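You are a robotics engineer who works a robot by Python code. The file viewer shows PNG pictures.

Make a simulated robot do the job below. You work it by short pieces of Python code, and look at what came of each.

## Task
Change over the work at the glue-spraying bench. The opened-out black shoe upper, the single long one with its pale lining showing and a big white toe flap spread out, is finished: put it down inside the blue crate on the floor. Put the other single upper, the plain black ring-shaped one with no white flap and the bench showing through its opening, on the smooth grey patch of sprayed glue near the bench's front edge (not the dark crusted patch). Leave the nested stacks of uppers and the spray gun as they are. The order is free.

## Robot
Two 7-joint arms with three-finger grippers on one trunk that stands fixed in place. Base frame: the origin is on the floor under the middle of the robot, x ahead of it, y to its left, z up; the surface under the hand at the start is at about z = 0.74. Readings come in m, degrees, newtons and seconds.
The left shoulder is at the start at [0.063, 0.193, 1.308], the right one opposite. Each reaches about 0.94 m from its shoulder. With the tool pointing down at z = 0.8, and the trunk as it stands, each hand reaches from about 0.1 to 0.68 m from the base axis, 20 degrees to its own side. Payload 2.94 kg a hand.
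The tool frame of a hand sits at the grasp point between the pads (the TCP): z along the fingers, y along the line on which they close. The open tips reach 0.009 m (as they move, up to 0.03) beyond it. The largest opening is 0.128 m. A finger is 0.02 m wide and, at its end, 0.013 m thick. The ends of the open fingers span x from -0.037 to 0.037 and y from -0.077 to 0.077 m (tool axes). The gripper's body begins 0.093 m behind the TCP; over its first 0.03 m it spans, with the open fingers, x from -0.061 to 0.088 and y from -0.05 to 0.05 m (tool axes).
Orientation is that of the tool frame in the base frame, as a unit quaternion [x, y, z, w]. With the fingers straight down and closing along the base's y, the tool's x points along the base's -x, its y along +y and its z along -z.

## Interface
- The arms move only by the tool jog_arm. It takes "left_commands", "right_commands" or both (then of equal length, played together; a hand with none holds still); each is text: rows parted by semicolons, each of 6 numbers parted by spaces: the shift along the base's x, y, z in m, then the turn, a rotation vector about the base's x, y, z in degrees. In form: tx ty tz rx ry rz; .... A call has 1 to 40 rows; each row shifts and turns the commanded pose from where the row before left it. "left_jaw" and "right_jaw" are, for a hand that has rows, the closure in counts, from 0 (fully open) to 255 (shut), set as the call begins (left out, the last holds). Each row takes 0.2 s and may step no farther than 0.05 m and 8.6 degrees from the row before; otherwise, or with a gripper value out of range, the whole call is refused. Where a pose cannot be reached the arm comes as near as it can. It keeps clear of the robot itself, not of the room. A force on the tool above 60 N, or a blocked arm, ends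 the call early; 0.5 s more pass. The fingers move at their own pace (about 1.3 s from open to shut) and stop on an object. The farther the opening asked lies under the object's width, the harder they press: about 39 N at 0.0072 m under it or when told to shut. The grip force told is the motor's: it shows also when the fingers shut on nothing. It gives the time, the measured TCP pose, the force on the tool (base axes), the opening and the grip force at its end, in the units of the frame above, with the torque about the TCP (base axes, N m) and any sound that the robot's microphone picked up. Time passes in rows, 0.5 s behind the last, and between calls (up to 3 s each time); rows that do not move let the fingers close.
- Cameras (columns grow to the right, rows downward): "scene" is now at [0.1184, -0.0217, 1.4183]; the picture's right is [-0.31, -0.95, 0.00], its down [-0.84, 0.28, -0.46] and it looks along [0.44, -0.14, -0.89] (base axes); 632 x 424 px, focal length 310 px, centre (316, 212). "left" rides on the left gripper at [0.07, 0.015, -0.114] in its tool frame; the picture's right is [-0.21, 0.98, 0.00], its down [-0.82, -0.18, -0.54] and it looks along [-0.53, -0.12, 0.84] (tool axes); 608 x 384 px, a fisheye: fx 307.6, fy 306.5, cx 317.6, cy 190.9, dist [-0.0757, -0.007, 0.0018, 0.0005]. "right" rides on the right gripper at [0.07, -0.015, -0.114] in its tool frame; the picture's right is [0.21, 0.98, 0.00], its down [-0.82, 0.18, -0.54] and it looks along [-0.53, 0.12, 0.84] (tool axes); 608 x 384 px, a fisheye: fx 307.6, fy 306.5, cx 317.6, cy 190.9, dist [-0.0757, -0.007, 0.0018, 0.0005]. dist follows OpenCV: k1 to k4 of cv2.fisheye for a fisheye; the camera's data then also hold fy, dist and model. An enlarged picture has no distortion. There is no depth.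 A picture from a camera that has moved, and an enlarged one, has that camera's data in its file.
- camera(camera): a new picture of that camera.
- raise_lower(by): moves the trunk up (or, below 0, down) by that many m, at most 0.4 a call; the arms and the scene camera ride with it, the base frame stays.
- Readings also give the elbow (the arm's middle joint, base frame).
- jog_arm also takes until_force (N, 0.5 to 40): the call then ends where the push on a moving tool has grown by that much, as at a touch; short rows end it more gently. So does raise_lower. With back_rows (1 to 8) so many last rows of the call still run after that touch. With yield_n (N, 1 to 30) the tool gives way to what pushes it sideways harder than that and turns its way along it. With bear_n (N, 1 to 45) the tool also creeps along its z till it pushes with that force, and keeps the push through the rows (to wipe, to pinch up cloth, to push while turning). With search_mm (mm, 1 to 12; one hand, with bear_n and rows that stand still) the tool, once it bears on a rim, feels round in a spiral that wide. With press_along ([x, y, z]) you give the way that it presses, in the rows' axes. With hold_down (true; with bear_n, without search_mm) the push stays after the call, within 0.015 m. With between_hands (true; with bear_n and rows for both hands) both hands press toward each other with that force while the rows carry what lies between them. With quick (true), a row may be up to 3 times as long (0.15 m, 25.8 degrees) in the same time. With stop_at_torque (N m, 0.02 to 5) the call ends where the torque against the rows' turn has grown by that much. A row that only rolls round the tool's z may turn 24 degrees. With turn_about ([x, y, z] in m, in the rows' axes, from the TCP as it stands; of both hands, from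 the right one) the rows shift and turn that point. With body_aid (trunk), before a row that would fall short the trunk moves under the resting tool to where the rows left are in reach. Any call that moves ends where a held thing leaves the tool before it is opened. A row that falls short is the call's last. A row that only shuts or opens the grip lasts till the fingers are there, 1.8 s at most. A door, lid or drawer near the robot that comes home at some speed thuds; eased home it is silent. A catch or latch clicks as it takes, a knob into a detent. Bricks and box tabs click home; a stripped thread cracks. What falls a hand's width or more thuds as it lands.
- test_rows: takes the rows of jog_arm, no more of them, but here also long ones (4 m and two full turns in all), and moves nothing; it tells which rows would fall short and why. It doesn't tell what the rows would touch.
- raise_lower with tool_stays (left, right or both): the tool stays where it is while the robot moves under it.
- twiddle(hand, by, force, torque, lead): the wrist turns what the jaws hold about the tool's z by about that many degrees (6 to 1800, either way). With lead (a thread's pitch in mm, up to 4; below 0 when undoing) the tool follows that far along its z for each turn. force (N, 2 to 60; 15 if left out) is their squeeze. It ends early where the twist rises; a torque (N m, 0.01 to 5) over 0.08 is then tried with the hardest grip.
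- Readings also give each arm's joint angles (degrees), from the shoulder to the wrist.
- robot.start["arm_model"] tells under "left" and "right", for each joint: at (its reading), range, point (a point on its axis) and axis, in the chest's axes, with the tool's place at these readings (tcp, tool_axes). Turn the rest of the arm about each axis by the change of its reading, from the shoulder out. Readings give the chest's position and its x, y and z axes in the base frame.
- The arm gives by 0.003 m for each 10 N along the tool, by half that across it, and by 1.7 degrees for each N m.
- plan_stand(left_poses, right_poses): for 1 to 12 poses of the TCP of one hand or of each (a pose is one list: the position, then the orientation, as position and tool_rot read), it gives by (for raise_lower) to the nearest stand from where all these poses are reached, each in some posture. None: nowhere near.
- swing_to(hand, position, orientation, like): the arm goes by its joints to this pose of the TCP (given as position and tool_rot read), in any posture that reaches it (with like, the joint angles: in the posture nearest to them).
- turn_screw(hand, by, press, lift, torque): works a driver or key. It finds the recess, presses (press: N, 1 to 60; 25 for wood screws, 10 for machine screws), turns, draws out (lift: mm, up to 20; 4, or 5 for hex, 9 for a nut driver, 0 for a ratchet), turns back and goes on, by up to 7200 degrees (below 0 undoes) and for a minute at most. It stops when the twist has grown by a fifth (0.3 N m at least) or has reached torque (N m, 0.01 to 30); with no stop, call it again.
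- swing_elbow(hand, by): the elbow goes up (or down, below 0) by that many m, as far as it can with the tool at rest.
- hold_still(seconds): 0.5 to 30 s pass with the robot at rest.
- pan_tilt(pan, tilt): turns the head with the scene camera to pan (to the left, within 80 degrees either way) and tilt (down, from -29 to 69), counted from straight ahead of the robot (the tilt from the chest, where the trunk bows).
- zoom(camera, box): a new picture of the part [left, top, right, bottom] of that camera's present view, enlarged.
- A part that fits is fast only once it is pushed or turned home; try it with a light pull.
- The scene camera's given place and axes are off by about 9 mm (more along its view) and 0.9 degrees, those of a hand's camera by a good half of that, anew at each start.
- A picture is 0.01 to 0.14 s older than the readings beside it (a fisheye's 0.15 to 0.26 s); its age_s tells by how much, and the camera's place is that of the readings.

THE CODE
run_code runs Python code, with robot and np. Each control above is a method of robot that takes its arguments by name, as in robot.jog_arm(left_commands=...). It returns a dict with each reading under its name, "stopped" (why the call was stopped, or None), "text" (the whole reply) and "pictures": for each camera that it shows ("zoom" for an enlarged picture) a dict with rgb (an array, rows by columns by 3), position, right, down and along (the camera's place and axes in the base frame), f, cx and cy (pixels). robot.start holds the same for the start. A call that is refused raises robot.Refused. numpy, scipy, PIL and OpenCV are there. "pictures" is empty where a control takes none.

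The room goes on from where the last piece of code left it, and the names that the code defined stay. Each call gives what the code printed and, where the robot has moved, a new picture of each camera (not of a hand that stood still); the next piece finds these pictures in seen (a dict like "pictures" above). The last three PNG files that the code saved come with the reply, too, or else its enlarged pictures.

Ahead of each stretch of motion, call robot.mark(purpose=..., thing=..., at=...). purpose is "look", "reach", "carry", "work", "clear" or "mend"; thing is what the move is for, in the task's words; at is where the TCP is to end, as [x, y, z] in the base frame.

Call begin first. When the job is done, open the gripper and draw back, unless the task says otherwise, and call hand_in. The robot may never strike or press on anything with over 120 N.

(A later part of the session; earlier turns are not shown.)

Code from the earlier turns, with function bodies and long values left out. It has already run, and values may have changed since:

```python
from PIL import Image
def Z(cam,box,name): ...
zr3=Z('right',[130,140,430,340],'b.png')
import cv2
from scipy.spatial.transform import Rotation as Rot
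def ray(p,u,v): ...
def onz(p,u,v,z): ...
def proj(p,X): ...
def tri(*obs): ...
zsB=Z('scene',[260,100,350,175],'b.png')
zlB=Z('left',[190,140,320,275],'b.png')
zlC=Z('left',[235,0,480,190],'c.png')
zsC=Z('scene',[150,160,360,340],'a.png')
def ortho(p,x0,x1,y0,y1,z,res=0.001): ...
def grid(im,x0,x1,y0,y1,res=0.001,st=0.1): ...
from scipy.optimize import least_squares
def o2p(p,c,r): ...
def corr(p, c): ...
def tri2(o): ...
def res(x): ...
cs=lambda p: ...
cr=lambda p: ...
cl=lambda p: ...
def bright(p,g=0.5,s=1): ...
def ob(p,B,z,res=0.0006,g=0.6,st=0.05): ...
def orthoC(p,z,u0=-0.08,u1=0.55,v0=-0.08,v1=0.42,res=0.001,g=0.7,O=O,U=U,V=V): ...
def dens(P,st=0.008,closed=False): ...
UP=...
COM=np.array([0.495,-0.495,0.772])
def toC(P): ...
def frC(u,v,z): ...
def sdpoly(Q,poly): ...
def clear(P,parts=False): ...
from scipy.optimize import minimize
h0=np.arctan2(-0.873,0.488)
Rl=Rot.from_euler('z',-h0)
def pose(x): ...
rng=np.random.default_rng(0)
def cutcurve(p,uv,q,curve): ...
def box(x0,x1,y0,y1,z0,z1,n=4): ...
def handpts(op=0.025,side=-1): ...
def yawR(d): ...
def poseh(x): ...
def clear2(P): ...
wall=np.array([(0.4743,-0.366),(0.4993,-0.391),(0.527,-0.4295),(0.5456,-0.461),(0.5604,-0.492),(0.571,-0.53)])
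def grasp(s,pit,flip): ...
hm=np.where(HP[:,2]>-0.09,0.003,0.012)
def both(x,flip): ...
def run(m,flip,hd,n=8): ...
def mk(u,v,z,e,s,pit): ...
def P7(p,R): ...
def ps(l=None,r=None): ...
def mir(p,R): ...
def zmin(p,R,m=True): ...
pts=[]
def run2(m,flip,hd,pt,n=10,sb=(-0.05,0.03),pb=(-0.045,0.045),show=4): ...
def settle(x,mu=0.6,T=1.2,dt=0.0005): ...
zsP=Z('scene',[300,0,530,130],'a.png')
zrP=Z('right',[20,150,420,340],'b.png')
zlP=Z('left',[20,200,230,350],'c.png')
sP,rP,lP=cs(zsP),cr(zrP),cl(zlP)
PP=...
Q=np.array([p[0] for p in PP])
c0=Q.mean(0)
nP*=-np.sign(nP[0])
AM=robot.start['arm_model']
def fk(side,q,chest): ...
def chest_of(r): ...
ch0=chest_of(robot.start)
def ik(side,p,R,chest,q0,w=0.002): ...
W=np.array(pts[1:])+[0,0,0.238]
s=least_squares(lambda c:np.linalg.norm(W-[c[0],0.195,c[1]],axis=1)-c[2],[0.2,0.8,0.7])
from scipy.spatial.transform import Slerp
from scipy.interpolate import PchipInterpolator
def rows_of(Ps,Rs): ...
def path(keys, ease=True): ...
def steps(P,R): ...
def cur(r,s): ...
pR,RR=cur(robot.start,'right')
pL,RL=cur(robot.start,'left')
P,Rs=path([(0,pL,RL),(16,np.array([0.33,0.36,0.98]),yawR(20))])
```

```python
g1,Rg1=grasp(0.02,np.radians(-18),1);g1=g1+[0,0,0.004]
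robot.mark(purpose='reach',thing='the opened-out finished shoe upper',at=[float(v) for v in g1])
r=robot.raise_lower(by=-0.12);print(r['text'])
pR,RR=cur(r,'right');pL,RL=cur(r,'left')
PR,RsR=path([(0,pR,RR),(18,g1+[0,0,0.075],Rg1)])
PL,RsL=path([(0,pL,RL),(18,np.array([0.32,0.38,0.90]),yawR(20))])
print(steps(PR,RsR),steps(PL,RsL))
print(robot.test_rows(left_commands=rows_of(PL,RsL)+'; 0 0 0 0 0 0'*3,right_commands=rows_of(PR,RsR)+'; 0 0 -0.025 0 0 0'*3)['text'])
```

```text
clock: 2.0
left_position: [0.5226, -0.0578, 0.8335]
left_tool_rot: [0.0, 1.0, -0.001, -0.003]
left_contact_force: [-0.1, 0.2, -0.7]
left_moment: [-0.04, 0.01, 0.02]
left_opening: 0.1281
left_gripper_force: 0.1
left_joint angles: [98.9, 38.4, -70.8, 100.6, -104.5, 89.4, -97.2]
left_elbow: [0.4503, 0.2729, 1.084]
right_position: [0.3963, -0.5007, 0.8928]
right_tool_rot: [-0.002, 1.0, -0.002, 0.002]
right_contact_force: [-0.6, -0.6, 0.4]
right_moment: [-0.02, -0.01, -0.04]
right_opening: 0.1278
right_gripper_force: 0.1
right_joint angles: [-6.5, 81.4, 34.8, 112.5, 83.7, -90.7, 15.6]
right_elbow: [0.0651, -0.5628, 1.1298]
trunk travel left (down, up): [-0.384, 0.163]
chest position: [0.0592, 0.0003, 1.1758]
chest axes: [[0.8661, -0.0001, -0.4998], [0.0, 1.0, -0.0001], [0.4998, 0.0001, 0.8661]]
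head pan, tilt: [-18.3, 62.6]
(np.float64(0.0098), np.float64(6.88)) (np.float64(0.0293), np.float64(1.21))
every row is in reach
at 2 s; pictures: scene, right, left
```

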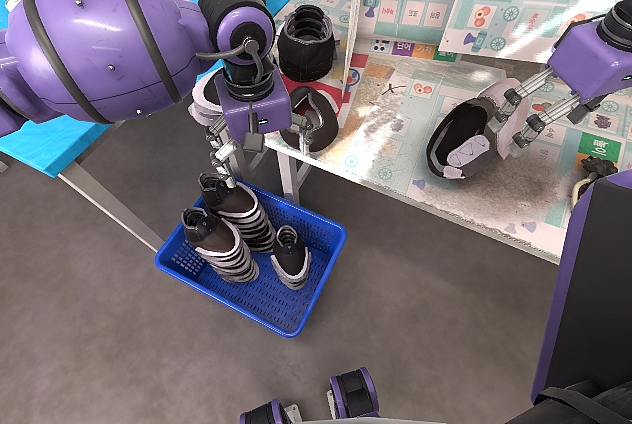

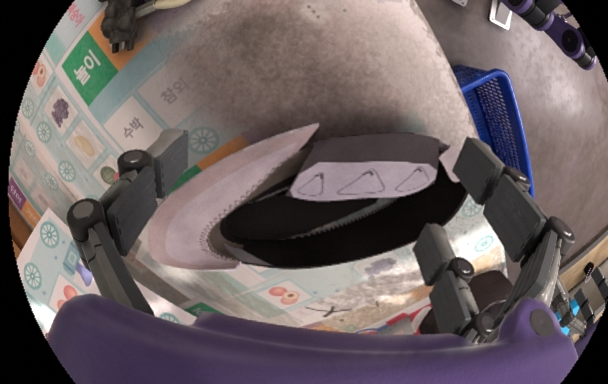

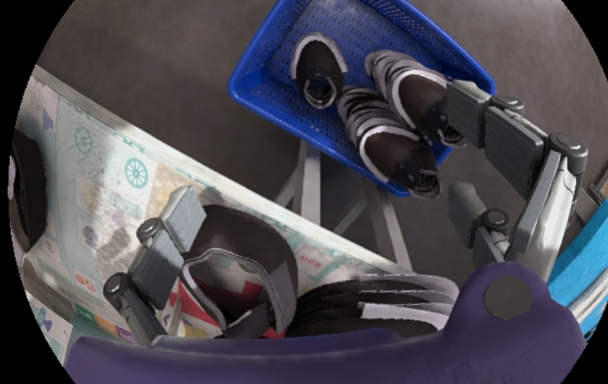

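```python
ch1=chest_of(r)
zlB2=Z('left',[175,195,315,340],'a.png');zlC2=Z('left',[225,0,480,190],'b.png');zsC2=Z('scene',[150,165,360,345],'c.png');zrG=Z('right',[150,0,480,180],'d.png')
r=robot.jog_arm(left_commands=rows_of(PL,RsL),right_commands=rows_of(PR,RsR),right_jaw=165);print(r['text'])
zs3=Z('scene',[410,50,590,200],'a.png');zr4=Z('right',[170,60,470,330],'b.png');zsB3=Z('scene',[255,70,365,165],'c.png')
```

```text
clock: 6.6
left_position: [0.321, 0.3788, 0.9003]
left_tool_rot: [-0.176, 0.984, 0.002, 0.003]
left_contact_force: [-0.7, 1.1, -0.3]
left_moment: [0.03, 0.04, 0.01]
left_opening: 0.1281
left_gripper_force: 0.1
left_joint angles: [73.2, 128.7, -71.8, 142.1, -87.6, 52.6, -122.5]
left_elbow: [0.0892, 0.5139, 1.343]
right_position: [0.5562, -0.4815, 0.8656]
right_tool_rot: [0.826, -0.542, -0.131, -0.084]
right_contact_force: [0.0, 0.0, 0.0]
right_moment: [-0.01, 0.03, -0.03]
right_opening: 0.0457
right_gripper_force: 0.0
right_joint angles: [52.9, 73.3, -9.2, 70.3, 86.5, -103.3, -112.0]
right_elbow: [0.2499, -0.515, 1.0657]
left joints allow a turn about the tool's z of: [50.0, -290.0]
right joints allow a turn about the tool's z of: [280.0, -40.0]
trunk travel left (down, up): [-0.384, 0.163]
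chest position: [0.0595, -0.0001, 1.1766]
chest axes: [[0.8666, 0.0001, -0.499], [-0.0001, 1.0, 0.0001], [0.499, 0.0, 0.8666]]
head pan, tilt: [-18.3, 62.6]
at 7 s; pictures: scene, right, left, a.png, b.png, c.png
```

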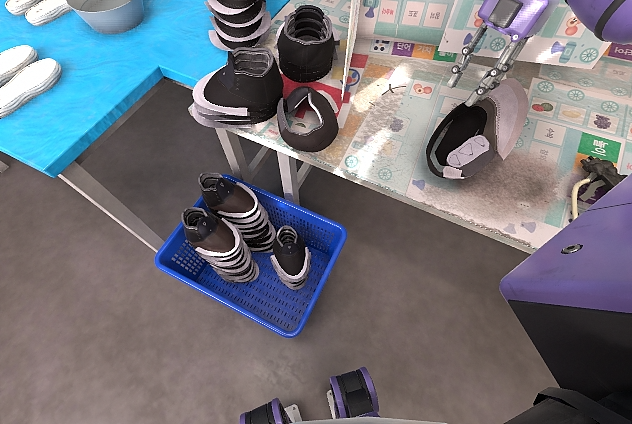

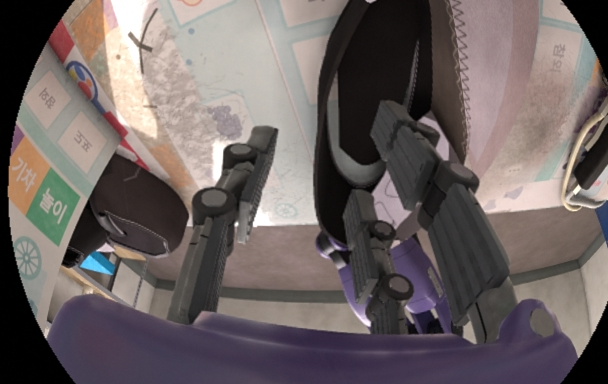

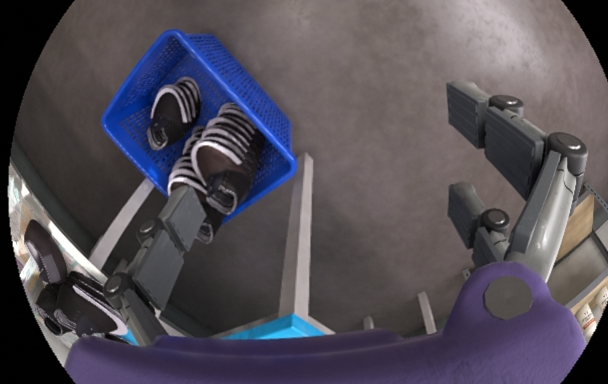

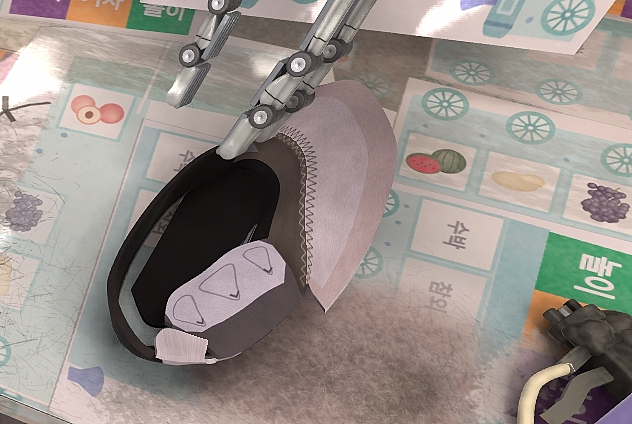

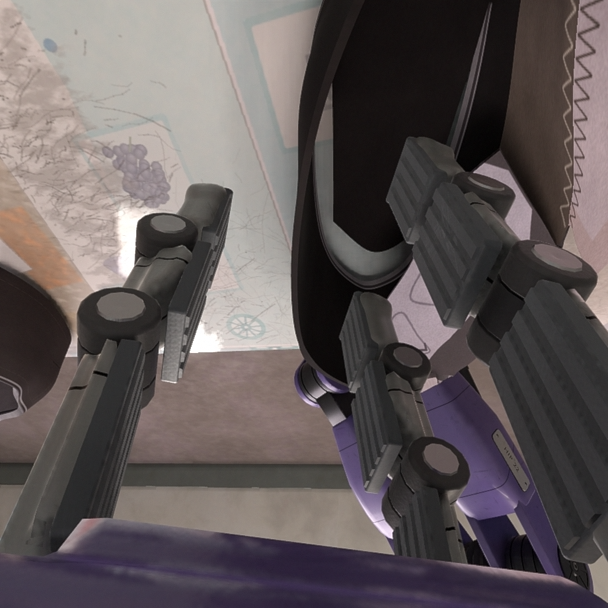

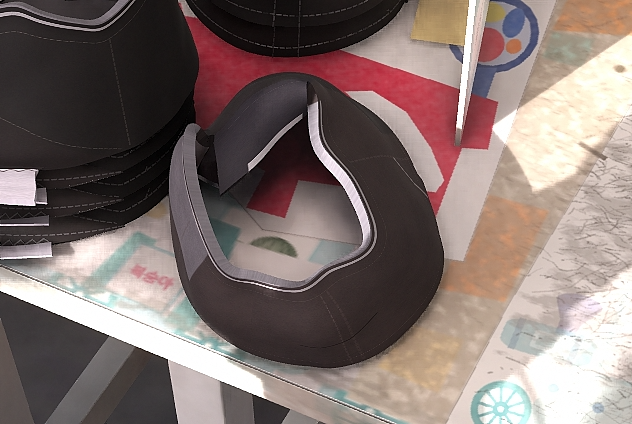

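```python
pR,RR=cur(r,'right')
def draw(p,P,col=(0,255,0),im=None,rad=2,g=0.6):
    if im is None: im=bright(p,g).copy()
    for u,v in proj(p,P):
        if abs(u)<5000 and abs(v)<5000: cv2.circle(im,(int(round(u)),int(round(v))),rad,col,-1)
    return im
def onplane(p,u,v,P0,n):
    o,d=ray(p,u,v);return o+d*((P0-o)@n)/(d@n)
q=cr(zr4);ny=RR.apply([0,1,0])
for nm,uv,y in (('thumb',(232,190),-0.023),('f1',(410,138),0.023),('f1b',(388,197),0.023),('f2',(355,293),0.023)):
    print(nm,RR.inv().apply(onplane(q,*uv,pR+ny*y,ny)-pR))
zr5=Z('right',[200,0,480,260],'a.png')
wt=np.c_[wall,[.797,.797,.795,.794,.7915,.788]]
Image.fromarray(draw(cr(zr5),dens(wt))).save('a.png')
zrB2=Z('right',[70,140,200,270],'b.png');Image.fromarray(bright(zrB2,0.6)).save('b.png')
zlC3=Z('left',[95,20,305,245],'c.png')
```

```text
thumb [-0.0038 -0.023   0.0675]
f1 [0.0403 0.023  0.0188]
f1b [0.0226 0.023  0.0208]
f2 [-0.0113  0.023   0.0218]
at 7 s; pictures: a.png, b.png, c.png
```

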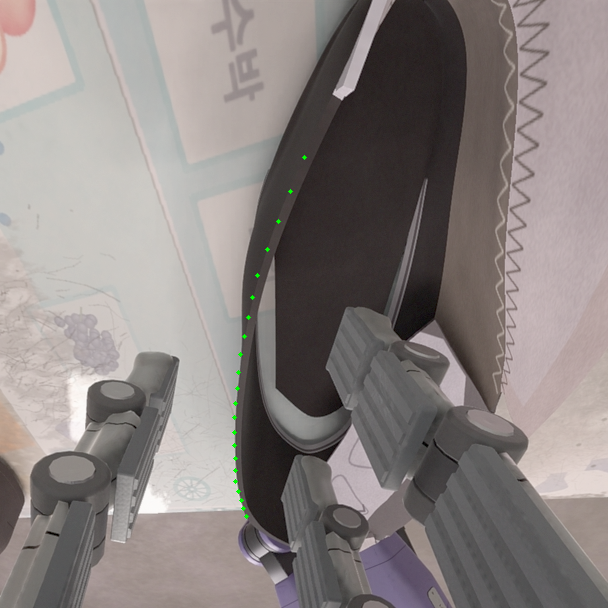

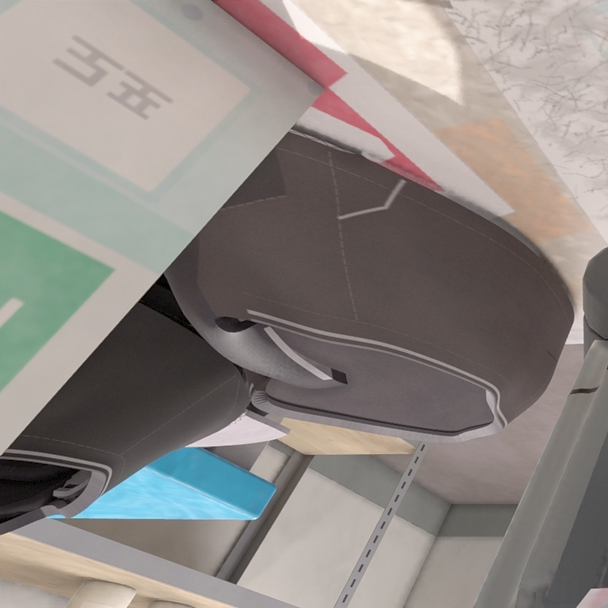

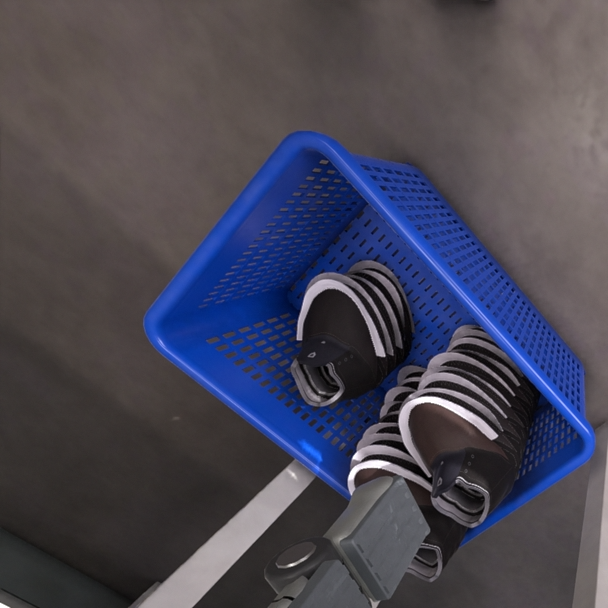

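```python
def short(r,s='right'):
    print('stopped:',r['stopped'],'| pos',r[s+'_position'],'F',r[s+'_contact_force'],'M',r[s+'_moment'],'open',r[s+'_opening'],'grip',r[s+'_gripper_force'],'q',r[s+'_joint angles'],'elbow',r[s+'_elbow'])
r=robot.jog_arm(right_commands='0 0 -0.012 0 0 0; 0 0 -0.02 0 0 0; 0 0 -0.02 0 0 0; 0 0 -0.015 0 0 0; 0 0 -0.008 0 0 0; 0 0 -0.003 0 0 0');short(r)
if r['stopped'] is None and np.linalg.norm(r['right_contact_force'])<4:
    r=robot.jog_arm(right_commands='0 0 0 0 0 0',right_jaw=255);print(r['text'])
zs3=Z('scene',[410,50,590,200],'a.png')
```

```text
stopped: None | pos [0.5558, -0.4822, 0.7884] F [0.1, 0.5, 1.5] M [-0.01, 0.03, 0.0] open 0.0457 grip 0.0 q [51.2, 68.1, -11.9, 65.4, 82.3, -97.0, -116.3] elbow [0.2528, -0.5007, 1.0319]
clock: 9.2
left_position: [0.3214, 0.3787, 0.9003]
left_tool_rot: [-0.176, 0.984, 0.002, 0.003]
left_contact_force: [1.5, -0.5, -0.9]
left_mean force: [0.12, -0.2, -0.15]
left_moment: [-0.03, 0.02, -0.02]
left_opening: 0.1281
left_gripper_force: 0.1
left_joint angles: [73.2, 128.6, -71.7, 142.1, -87.7, 52.7, -122.4]
left_elbow: [0.0892, 0.5139, 1.343]
right_position: [0.5558, -0.4821, 0.7884]
right_tool_rot: [0.825, -0.543, -0.13, -0.084]
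right_contact_force: [-0.3, 0.5, -0.1]
right_mean force: [-0.18, 0.02, -0.06]
right_moment: [0.0, -0.05, -0.01]
right_opening: 0.0
right_gripper_force: 38.8
right_joint angles: [51.2, 68.1, -11.9, 65.5, 82.3, -96.9, -116.3]
right_elbow: [0.2528, -0.5007, 1.0319]
right joints allow a turn about the tool's z of: [290.0, -50.0]
trunk travel left (down, up): [-0.384, 0.163]
chest position: [0.0595, -0.0, 1.1766]
chest axes: [[0.8666, 0.0, -0.499], [0.0, 1.0, 0.0], [0.499, 0.0, 0.8666]]
head pan, tilt: [-18.3, 62.6]
at 9 s; pictures: scene, right, a.png
```

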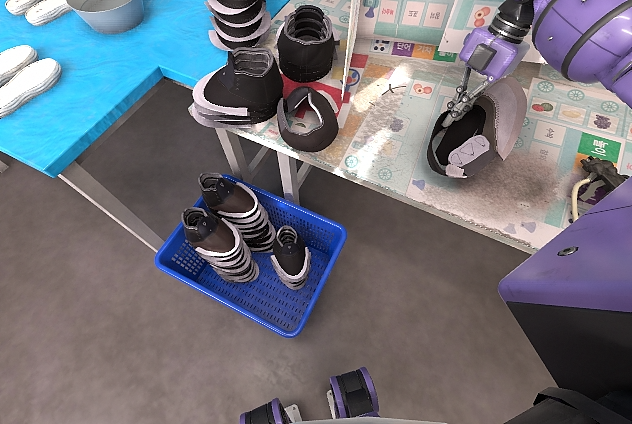

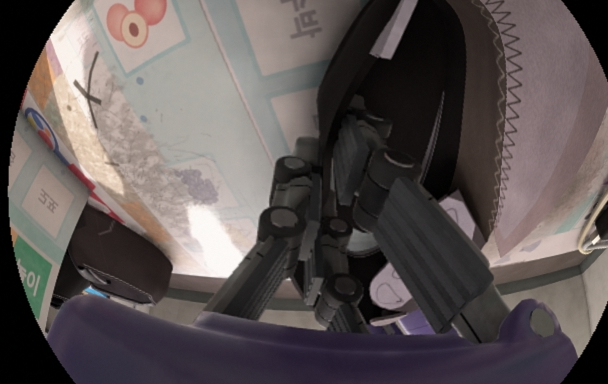

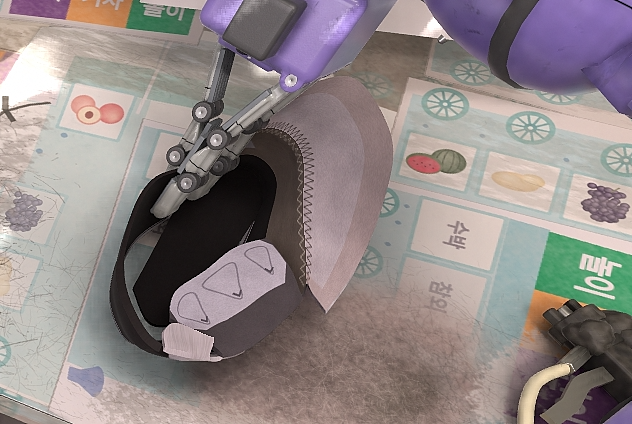

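```python
z1=Z('scene',[415,70,535,185],'a.png');Image.fromarray(bright(z1,0.55,2)).save('a.png')
z2=Z('right',[230,20,470,300],'b.png');Image.fromarray(bright(z2,0.55)).save('b.png')
```

```text
at 9 s; pictures: a.png, b.png
```

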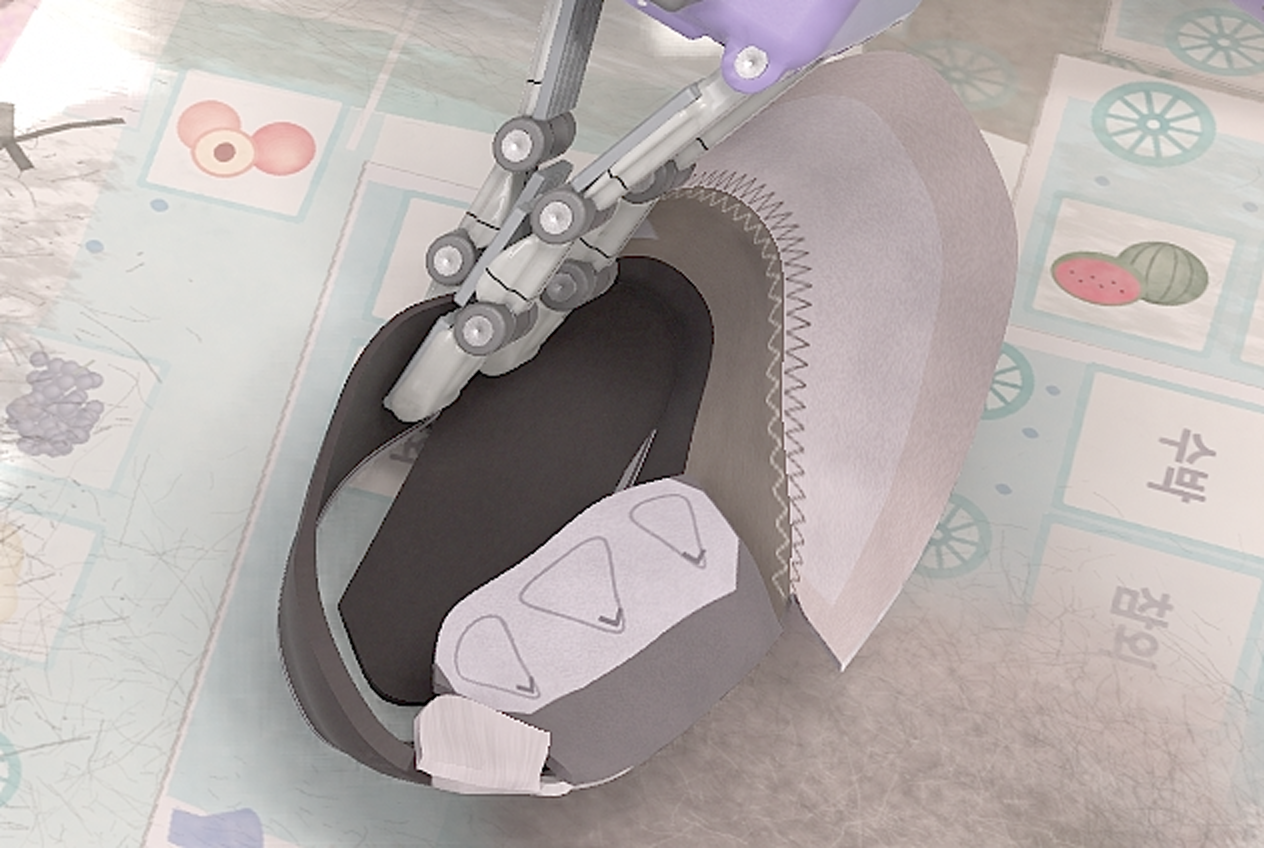

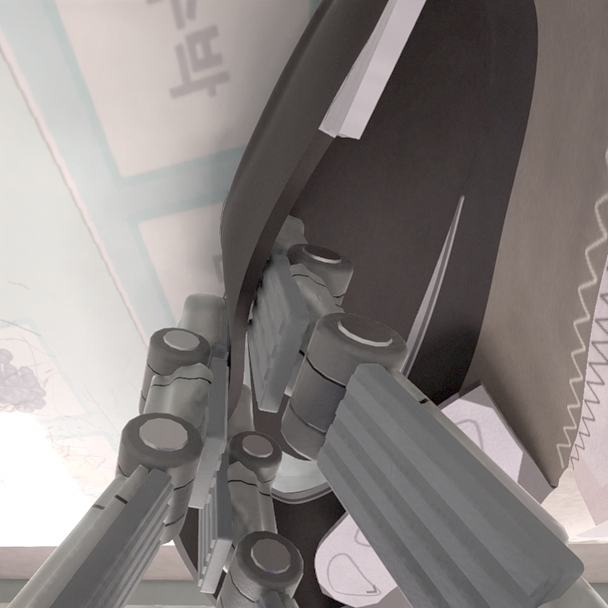

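```python
pG,RG=cur(r,'right')
robot.mark(purpose='carry',thing='the opened-out finished shoe upper',at=[0.46,-0.02,0.12])
P,Rs=path([(0,pG,RG),(3,pG+[-0.006,0.004,0.05],RG),(7,pG+[-0.04,0.03,0.13],RG)])
r=robot.jog_arm(right_commands=rows_of(P,Rs));short(r)
z1=Z('scene',[410,40,590,200],'a.png');Image.fromarray(bright(z1,0.6)).save('a.png')
```

```text
stopped: None | pos [0.515, -0.4528, 0.9179] F [0.0, -0.4, -1.0] M [-0.02, -0.06, 0.02] open 0.0 grip 36.7 q [43.4, 82.4, -4.0, 85.8, 97.4, -101.5, -102.0] elbow [0.208, -0.5367, 1.1059]
at 11 s; pictures: scene, right, a.png
```

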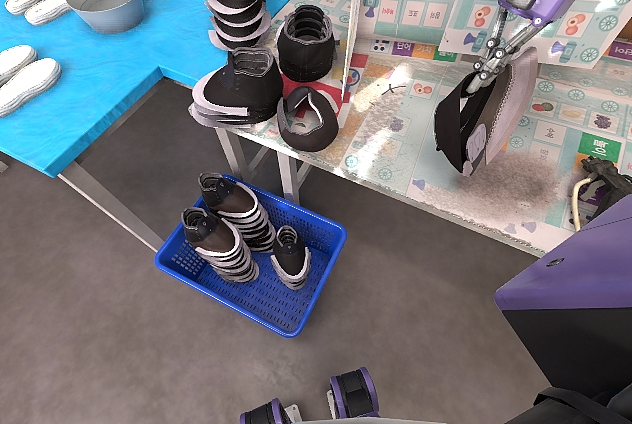

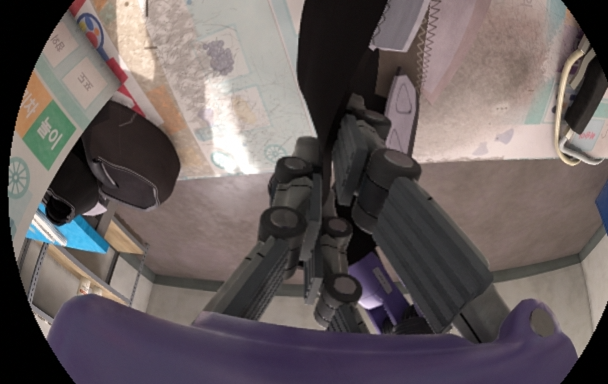

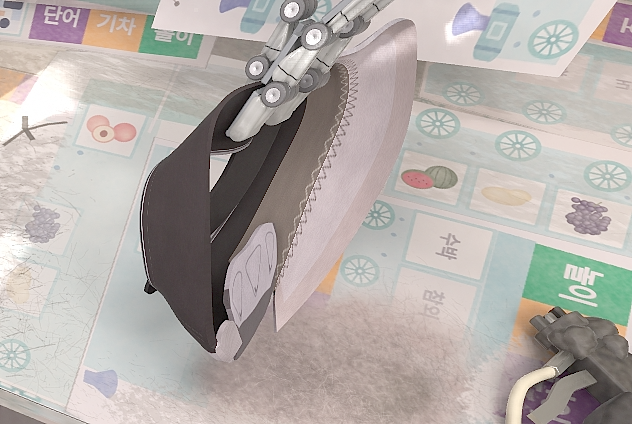

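```python
z1=Z('scene',[420,40,560,185],'a.png');Image.fromarray(bright(z1,0.6,2)).save('a.png')
z2=Z('right',[260,0,520,260],'b.png');Image.fromarray(bright(z2,0.6,2)).save('b.png')
z3=Z('right',[0,0,608,384],'c.png');Image.fromarray(bright(z3,0.6,2)).save('c.png')
```

```text
at 14 s; pictures: a.png, b.png, c.png
```

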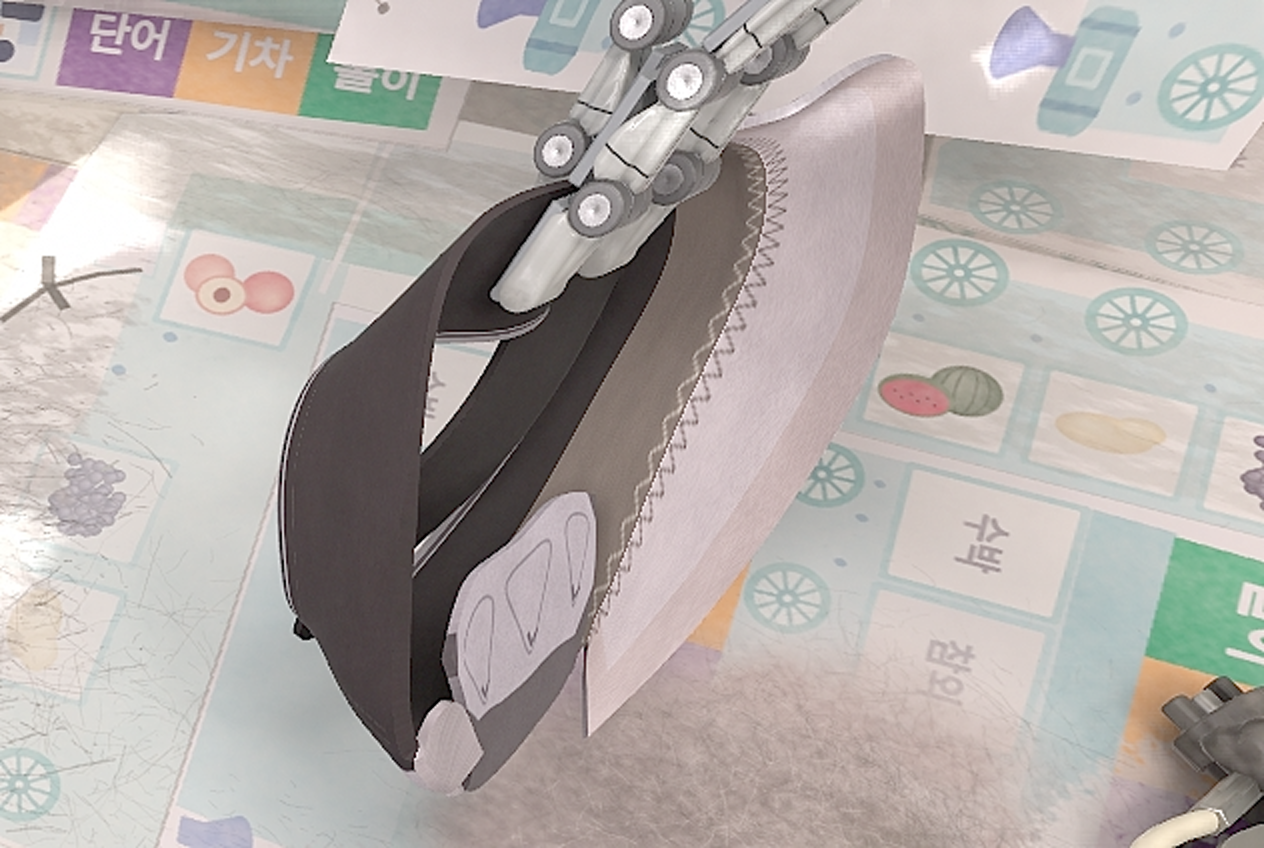

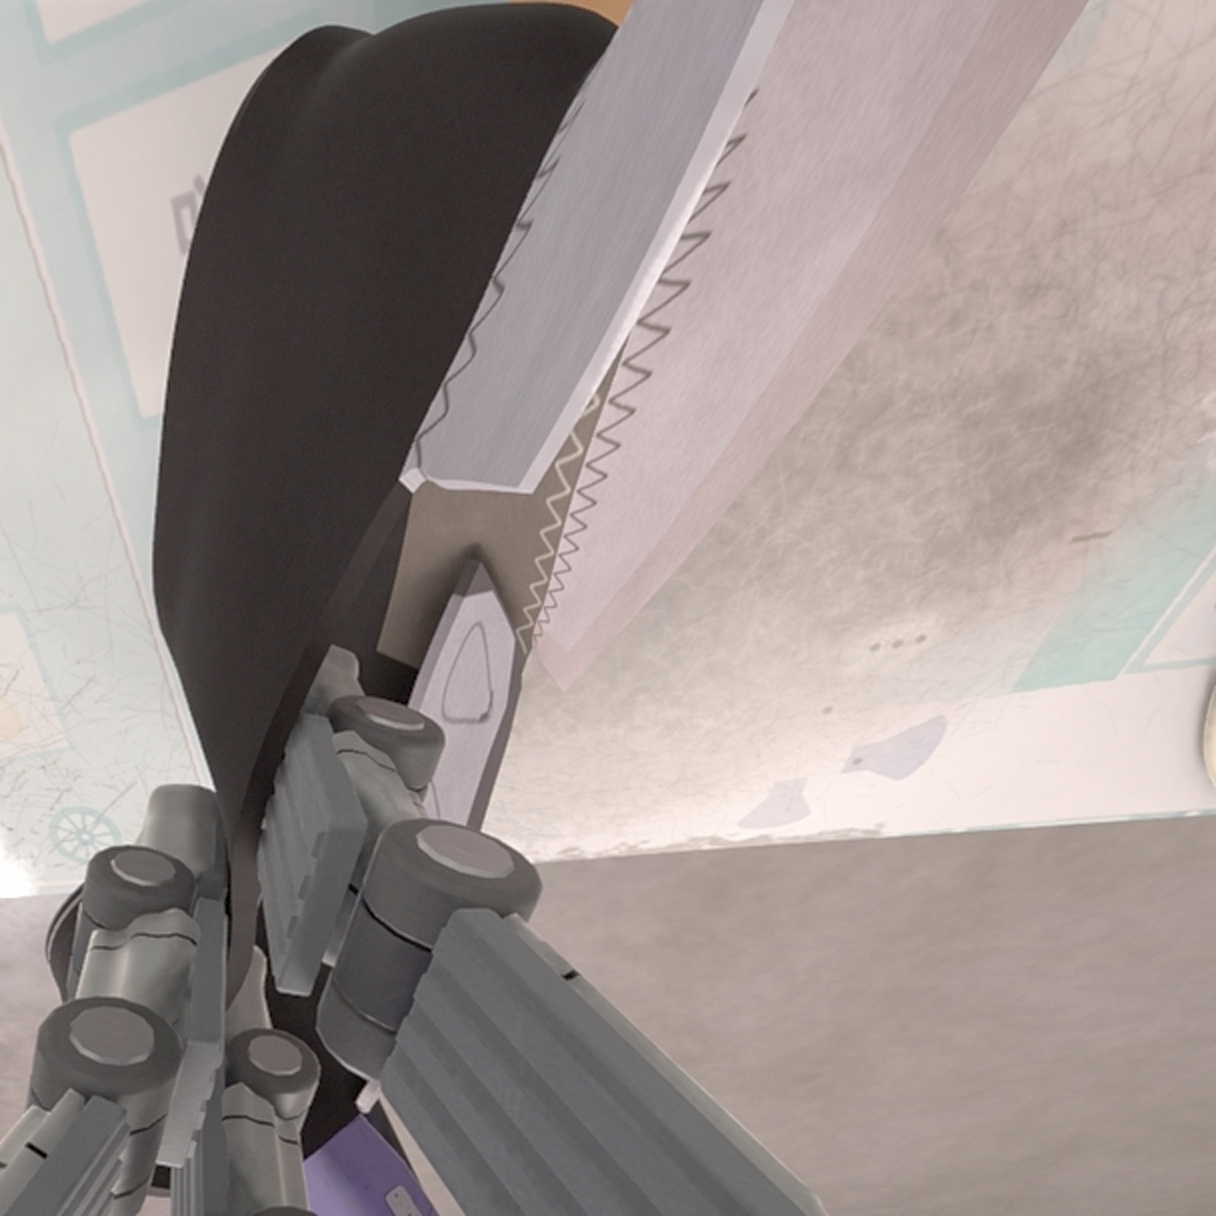

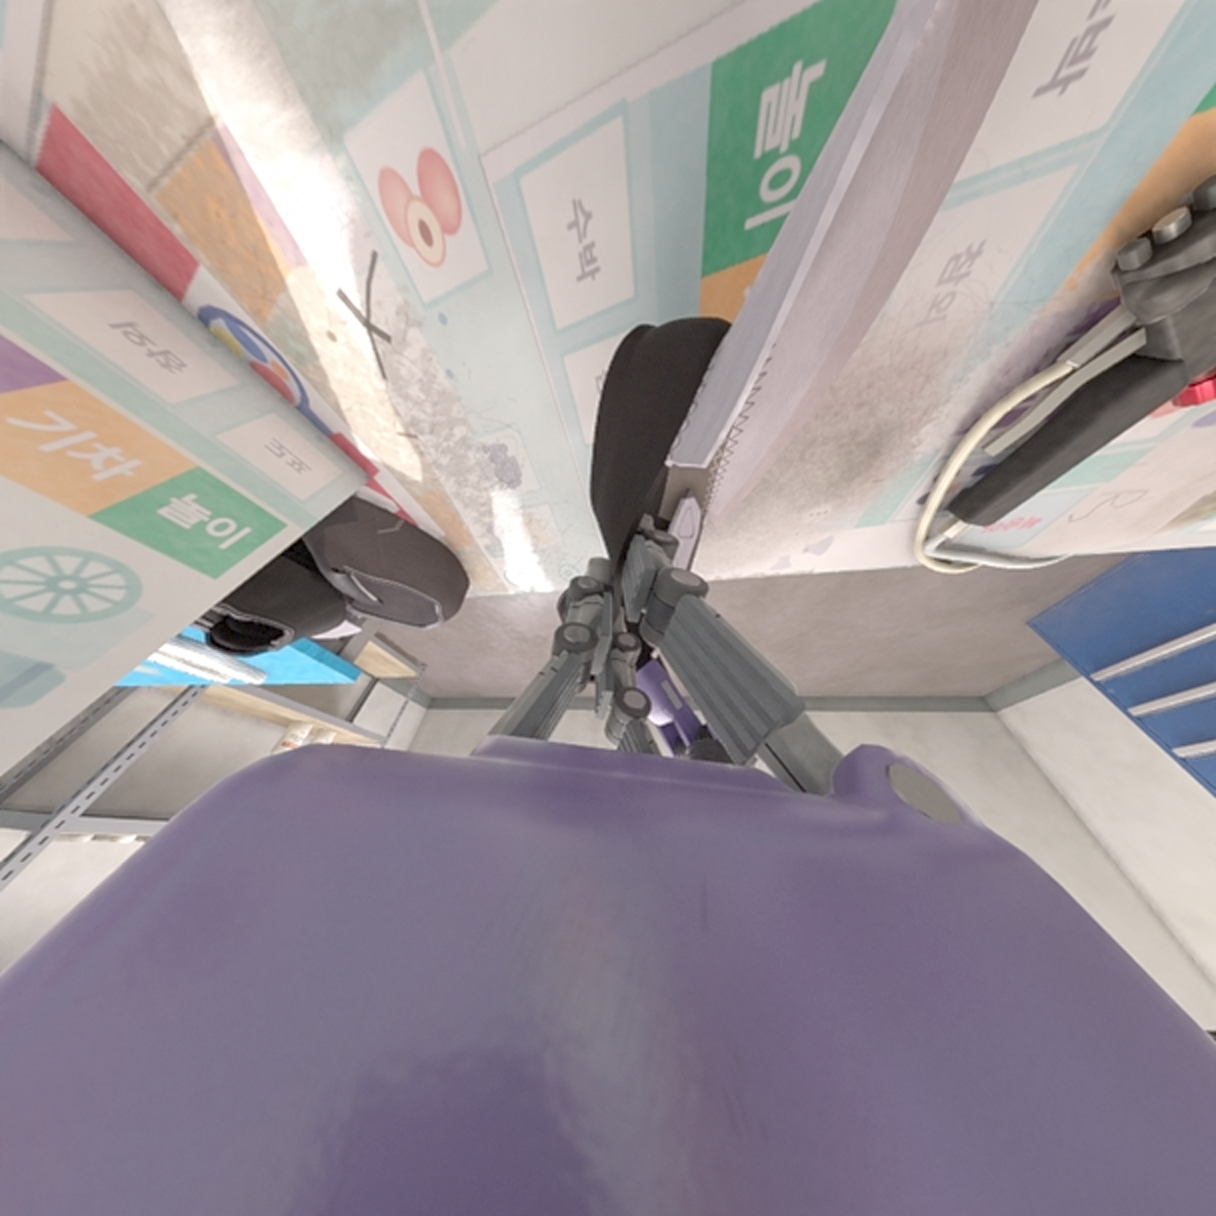

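```python
pH,RH=cur(r,'right')
s1,r2=cs(z1),cr(z2)
ob_=[((0.4049,-0.4971,0.7889),s1,588,737),((0.4049,-0.4971,0.7889),r2,564,692),((0.4232,-0.4086,0.7927),s1,486,693),((0.4356,-0.4465,0.7898),s1,531,642),((0.4493,-0.4852,0.7855),s1,575,598),((0.4493,-0.4852,0.7855),r2,484,717),((0.572,-0.543,0.786),r2,413,480),((0.4076,-0.3785,0.7993),s1,446,748),((0.59,-0.645,0.797),s1,910,62)]
def body(x,P): return Rot.from_euler('ZYX',x[3:]).apply(Rl.apply(np.array(P)-COM))+x[:3]
f=lambda x:np.concatenate([(proj(p,body(x,P))[0]-(u/2,v/2))/p['f']*np.linalg.norm(body(x,P)-p['position']) for P,p,u,v in ob_])
s=least_squares(f,np.r_[0.49,-0.47,0.86,h0,0,0.7]);xb=s.x;print(xb[:3],np.degrees(xb[3:]),s.fun.round(3))
HU=body(xb,UP);print(HU[:,2].min(),HU[:,2].max())
Image.fromarray(draw(s1,HU,rad=1)).save('a.png')
UT=RH.inv().apply(HU-pH);print('in tool',UT.min(0),UT.max(0),RH.inv().apply(xb[:3]-pH))
# refine crate with the side view
l3=cl(zlC3)
for a,b,c in (((402,384),(196,8),(300,133)),((508,165),(36,338),(146,325)),((117,235),(526,303),(594,445))): print('rim',tri((cs(zsC),*a),(cl(zlC),*b),(l3,*c)))
print('small top',tri((cs(zsC),392,201),(cl(zlC),185,313),(l3,311,354)))
print('small rim end',tri((cs(zsC),357,221),(cl(zlC),231,309),(l3,381,355)),tri((cs(zsC),429,204),(cl(zlC),146,322),(l3,299,340)))
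```

```text
[ 0.4866 -0.4636  0.85  ] [-58.6922  -5.7599  57.0735] [ 0.004 -0.013 -0.005  0.003 -0.004  0.007  0.001  0.002  0.004 -0.008
 -0.003  0.01   0.004 -0.011 -0.003  0.015 -0.001  0.001]
0.7882411355403939 0.9115307362875082
in tool [-0.1268 -0.0352 -0.031 ] [0.183  0.0923 0.1395] [0.0194 0.0303 0.0651]
rim (array([ 0.2886, -0.0034,  0.2883]), [0.005, 0.0054, 0.0033])
rim (array([ 0.563 , -0.2806,  0.2708]), [0.0056, 0.0026, 0.008])
rim (array([0.6617, 0.3709, 0.2675]), [0.0015, 0.0008, 0.0008])
small top (array([ 0.5824, -0.0748,  0.237 ]), [0.0017, 0.0012, 0.0016])
small rim end (array([ 0.6049, -0.0076,  0.1458]), [0.0028, 0.0023, 0.001]) (array([ 0.5954, -0.1415,  0.1456]), [0.0035, 0.0018, 0.0017])
at 14 s; pictures: a.png
```

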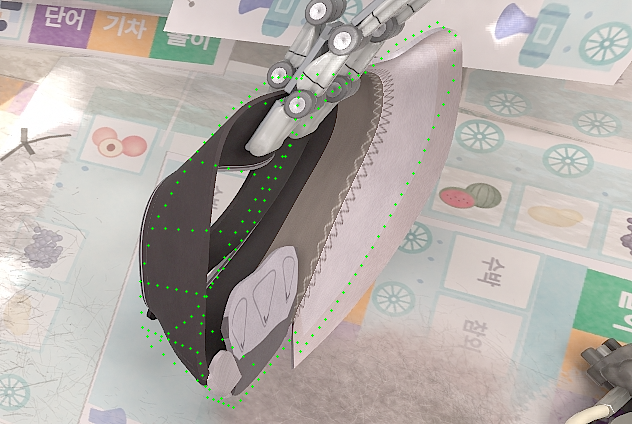

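```python
# hanging shape, stretched as seen
HU2=HU.copy();HU2[:,2]=0.905-(0.905-HU[:,2])*1.1
HU2+=np.outer(np.clip((0.905-HU[:,2])/0.12,0,1),[-0.87*0.004,-0.49*0.004,0])
HW=RH.apply(handpts(0.025))
hH=np.degrees(xb[3]);Rz0=Rot.from_euler('z',-hH,degrees=True)
A_=Rz0.apply(HU2-pH);B_=Rz0.apply(HW)
def place(x):
    Rr=Rot.from_euler('ZYX',x[3:6]*10);t=frC(*x[:3]);return Rr.apply(A_)+t,Rr.apply(B_)+t,t,Rr*Rz0*RH
res_=[]
for hd in (60,12,-125,-150,-170):
    best=None
    for k in range(8):
        def con(x):
            a,b,_,_=place(x);return np.r_[clear2(a).min(1)-x[6],a[:,2]-0.01,0.012-a[:,2].min(),clear2(b).min(1)-hm-x[6]]
        x0=np.r_[0.13,0.06,0.15,np.radians([hd+rng.normal()*5,rng.normal()*8,rng.normal()*4])/10,0]
        s=minimize(lambda x:-x[6],x0,bounds=[(0.03,0.25),(0,0.15),(0.1,0.25),(np.radians(hd-15)/10,np.radians(hd+15)/10),(-.035,.035),(-.02,.02),(-0.03,0.05)],constraints=dict(type='ineq',fun=con),method='SLSQP',options=dict(maxiter=80))
        if con(s.x).min()>-0.001 and (best is None or s.x[6]>best[6]): best=s.x
    if best is not None:
        a,b,t,R=place(best);res_.append(best)
        print(hd,best[:3],np.degrees(best[3:6]*10).round(0),'margin',best[6].round(4),clear2(a).min(0).round(3),clear2(b).min(0).round(3),'hi',a[:,2].max().round(3),t,ps(r=[P7(t,R)])['by'])
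```

```text
60 [0.1248 0.0521 0.1773] [ 64. -20.  11.] margin 0.019 [0.019 0.019 0.019 0.019 0.143] [0.04  0.082 0.067 0.048 0.122] hi 0.207 [0.4551 0.0464 0.1773] None
12 [0.1533 0.065  0.1773] [ 14. -20.  11.] margin 0.0142 [0.014 0.033 0.014 0.014 0.014] [0.035 0.076 0.038 0.044 0.092] hi 0.207 [0.4844 0.0574 0.1773] None
-125 [0.1826 0.0828 0.1757] [-112.  -20.   10.] margin 0.0095 [0.01  0.01  0.01  0.01  0.123] [0.022 0.107 0.031 0.049 0.128] hi 0.206 [0.5177 0.0656 0.1757] None
-150 [0.1737 0.0658 0.1743] [-135.  -20.    8.] margin 0.0076 [0.008 0.008 0.008 0.047 0.124] [0.02  0.102 0.044 0.057 0.122] hi 0.206 [0.4994 0.0713 0.1743] None
-170 [0.1258 0.1015 0.1773] [-161.  -20.   11.] margin -0.0013 [-0.001 -0.001 -0.001 -0.001  0.09 ] [0.035 0.062 0.071 0.024 0.121] hi 0.207 [0.4907 0.0122 0.1773] None
at 14 s; pictures: scene
```

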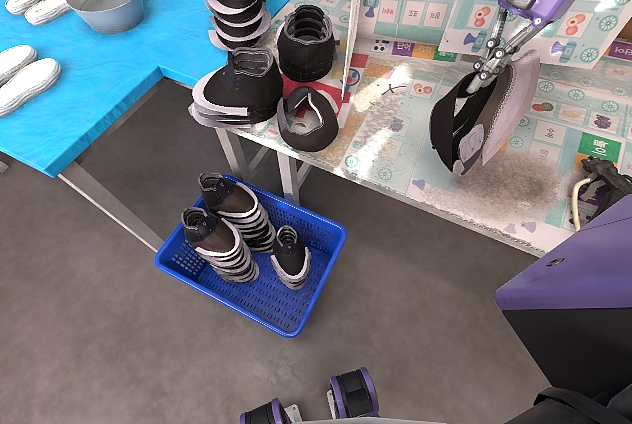

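```python
for z in (0.6,0.5,0.3,0.18):
    print(z,[ (yw,ps(r=[P7([0.47,0.05,z],yawR(yw))])['by']) for yw in (0,60,120,190,240)],ps(r=[P7([0.47,-0.05,z],yawR(60))])['by'],ps(r=[P7([0.35,-0.2,z],yawR(60))])['by'])
for x in res_:
    a,b,t,R=place(x);print(t,R.apply([0,0,1]),ps(l=[mir(t,R)])['by'])
for hd in (64,14,-125):
    x=np.r_[0.15,0.06,0.6,np.radians([hd,-10,0])/10];a,b,t,R=place(x)
    Rm=Slerp([0,1],Rot.concatenate([RH,R]))(0.75)
    P,Rs=path([(0,pH,RH),(8,np.array([0.42,-0.25,0.93]),Slerp([0,1],Rot.concatenate([RH,R]))(0.3)),(16,np.array([0.45,0.03,0.85]),Rm),(24,t,R)])
    print(hd,steps(P,Rs),robot.test_rows(right_commands=rows_of(P,Rs))['text'])
z1=Z('scene',[420,40,560,185],'a.png');Image.fromarray(bright(z1,0.6,1)).save('a.png')
```

```text
0.6 [(0, 0.0), (60, 0.0), (120, 0.0), (190, -0.1), (240, 0.0)] 0.0 0.0
0.5 [(0, -0.1), (60, -0.1), (120, -0.1), (190, -0.2), (240, -0.1)] -0.1 0.0
0.3 [(0, -0.3), (60, -0.3), (120, -0.3), (190, -0.2), (240, -0.3)] -0.2 -0.2
0.18 [(0, None), (60, None), (120, -0.3), (190, None), (240, None)] -0.3 -0.3
[0.4551 0.0464 0.1773] [-0.1908  0.1316 -0.9728] -0.3
[0.4844 0.0574 0.1773] [-0.0228  0.2306 -0.9728] -0.3
[0.5177 0.0656 0.1757] [ 0.1712 -0.1081 -0.9793] -0.3
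[0.4994 0.0713 0.1743] [ 0.0969 -0.1511 -0.9838] -0.3
[0.4907 0.0122 0.1773] [ 0.0437 -0.2276 -0.9728] -0.3
64 (np.float64(0.0486), np.float64(7.34)) right hand would fall short: row 10, 11, 12, 13, 14, 15, 16 (row 10: the arm would meet the robot's body; short by 0.044 m and 7.0 degrees; another posture of the arm reaches the last pose; with body_aid the robot looks for a place from which the rows are in reach)
14 (np.float64(0.0486), np.float64(4.38)) right hand would fall short: row 10, 11, 12, 13, 14, 15, 16 (row 10: the arm would meet the robot's body; short by 0.042 m and 4.0 degrees; another posture of the arm reaches the last pose; with body_aid the robot looks for a place from which the rows are in reach)
-125 (np.float64(0.0486), np.float64(4.0)) right hand would fall short: row 12, 13, 14, 15, 16, 17, 18, 19, 20, 21, 22, 23, 24 (row 12: the arm would meet the robot's body; short by 0.046 m and 4.0 degrees; another posture of the arm reaches the last pose; with body_aid the robot looks for a place from which the rows are in reach)
at 14 s; pictures: scene, a.png
```

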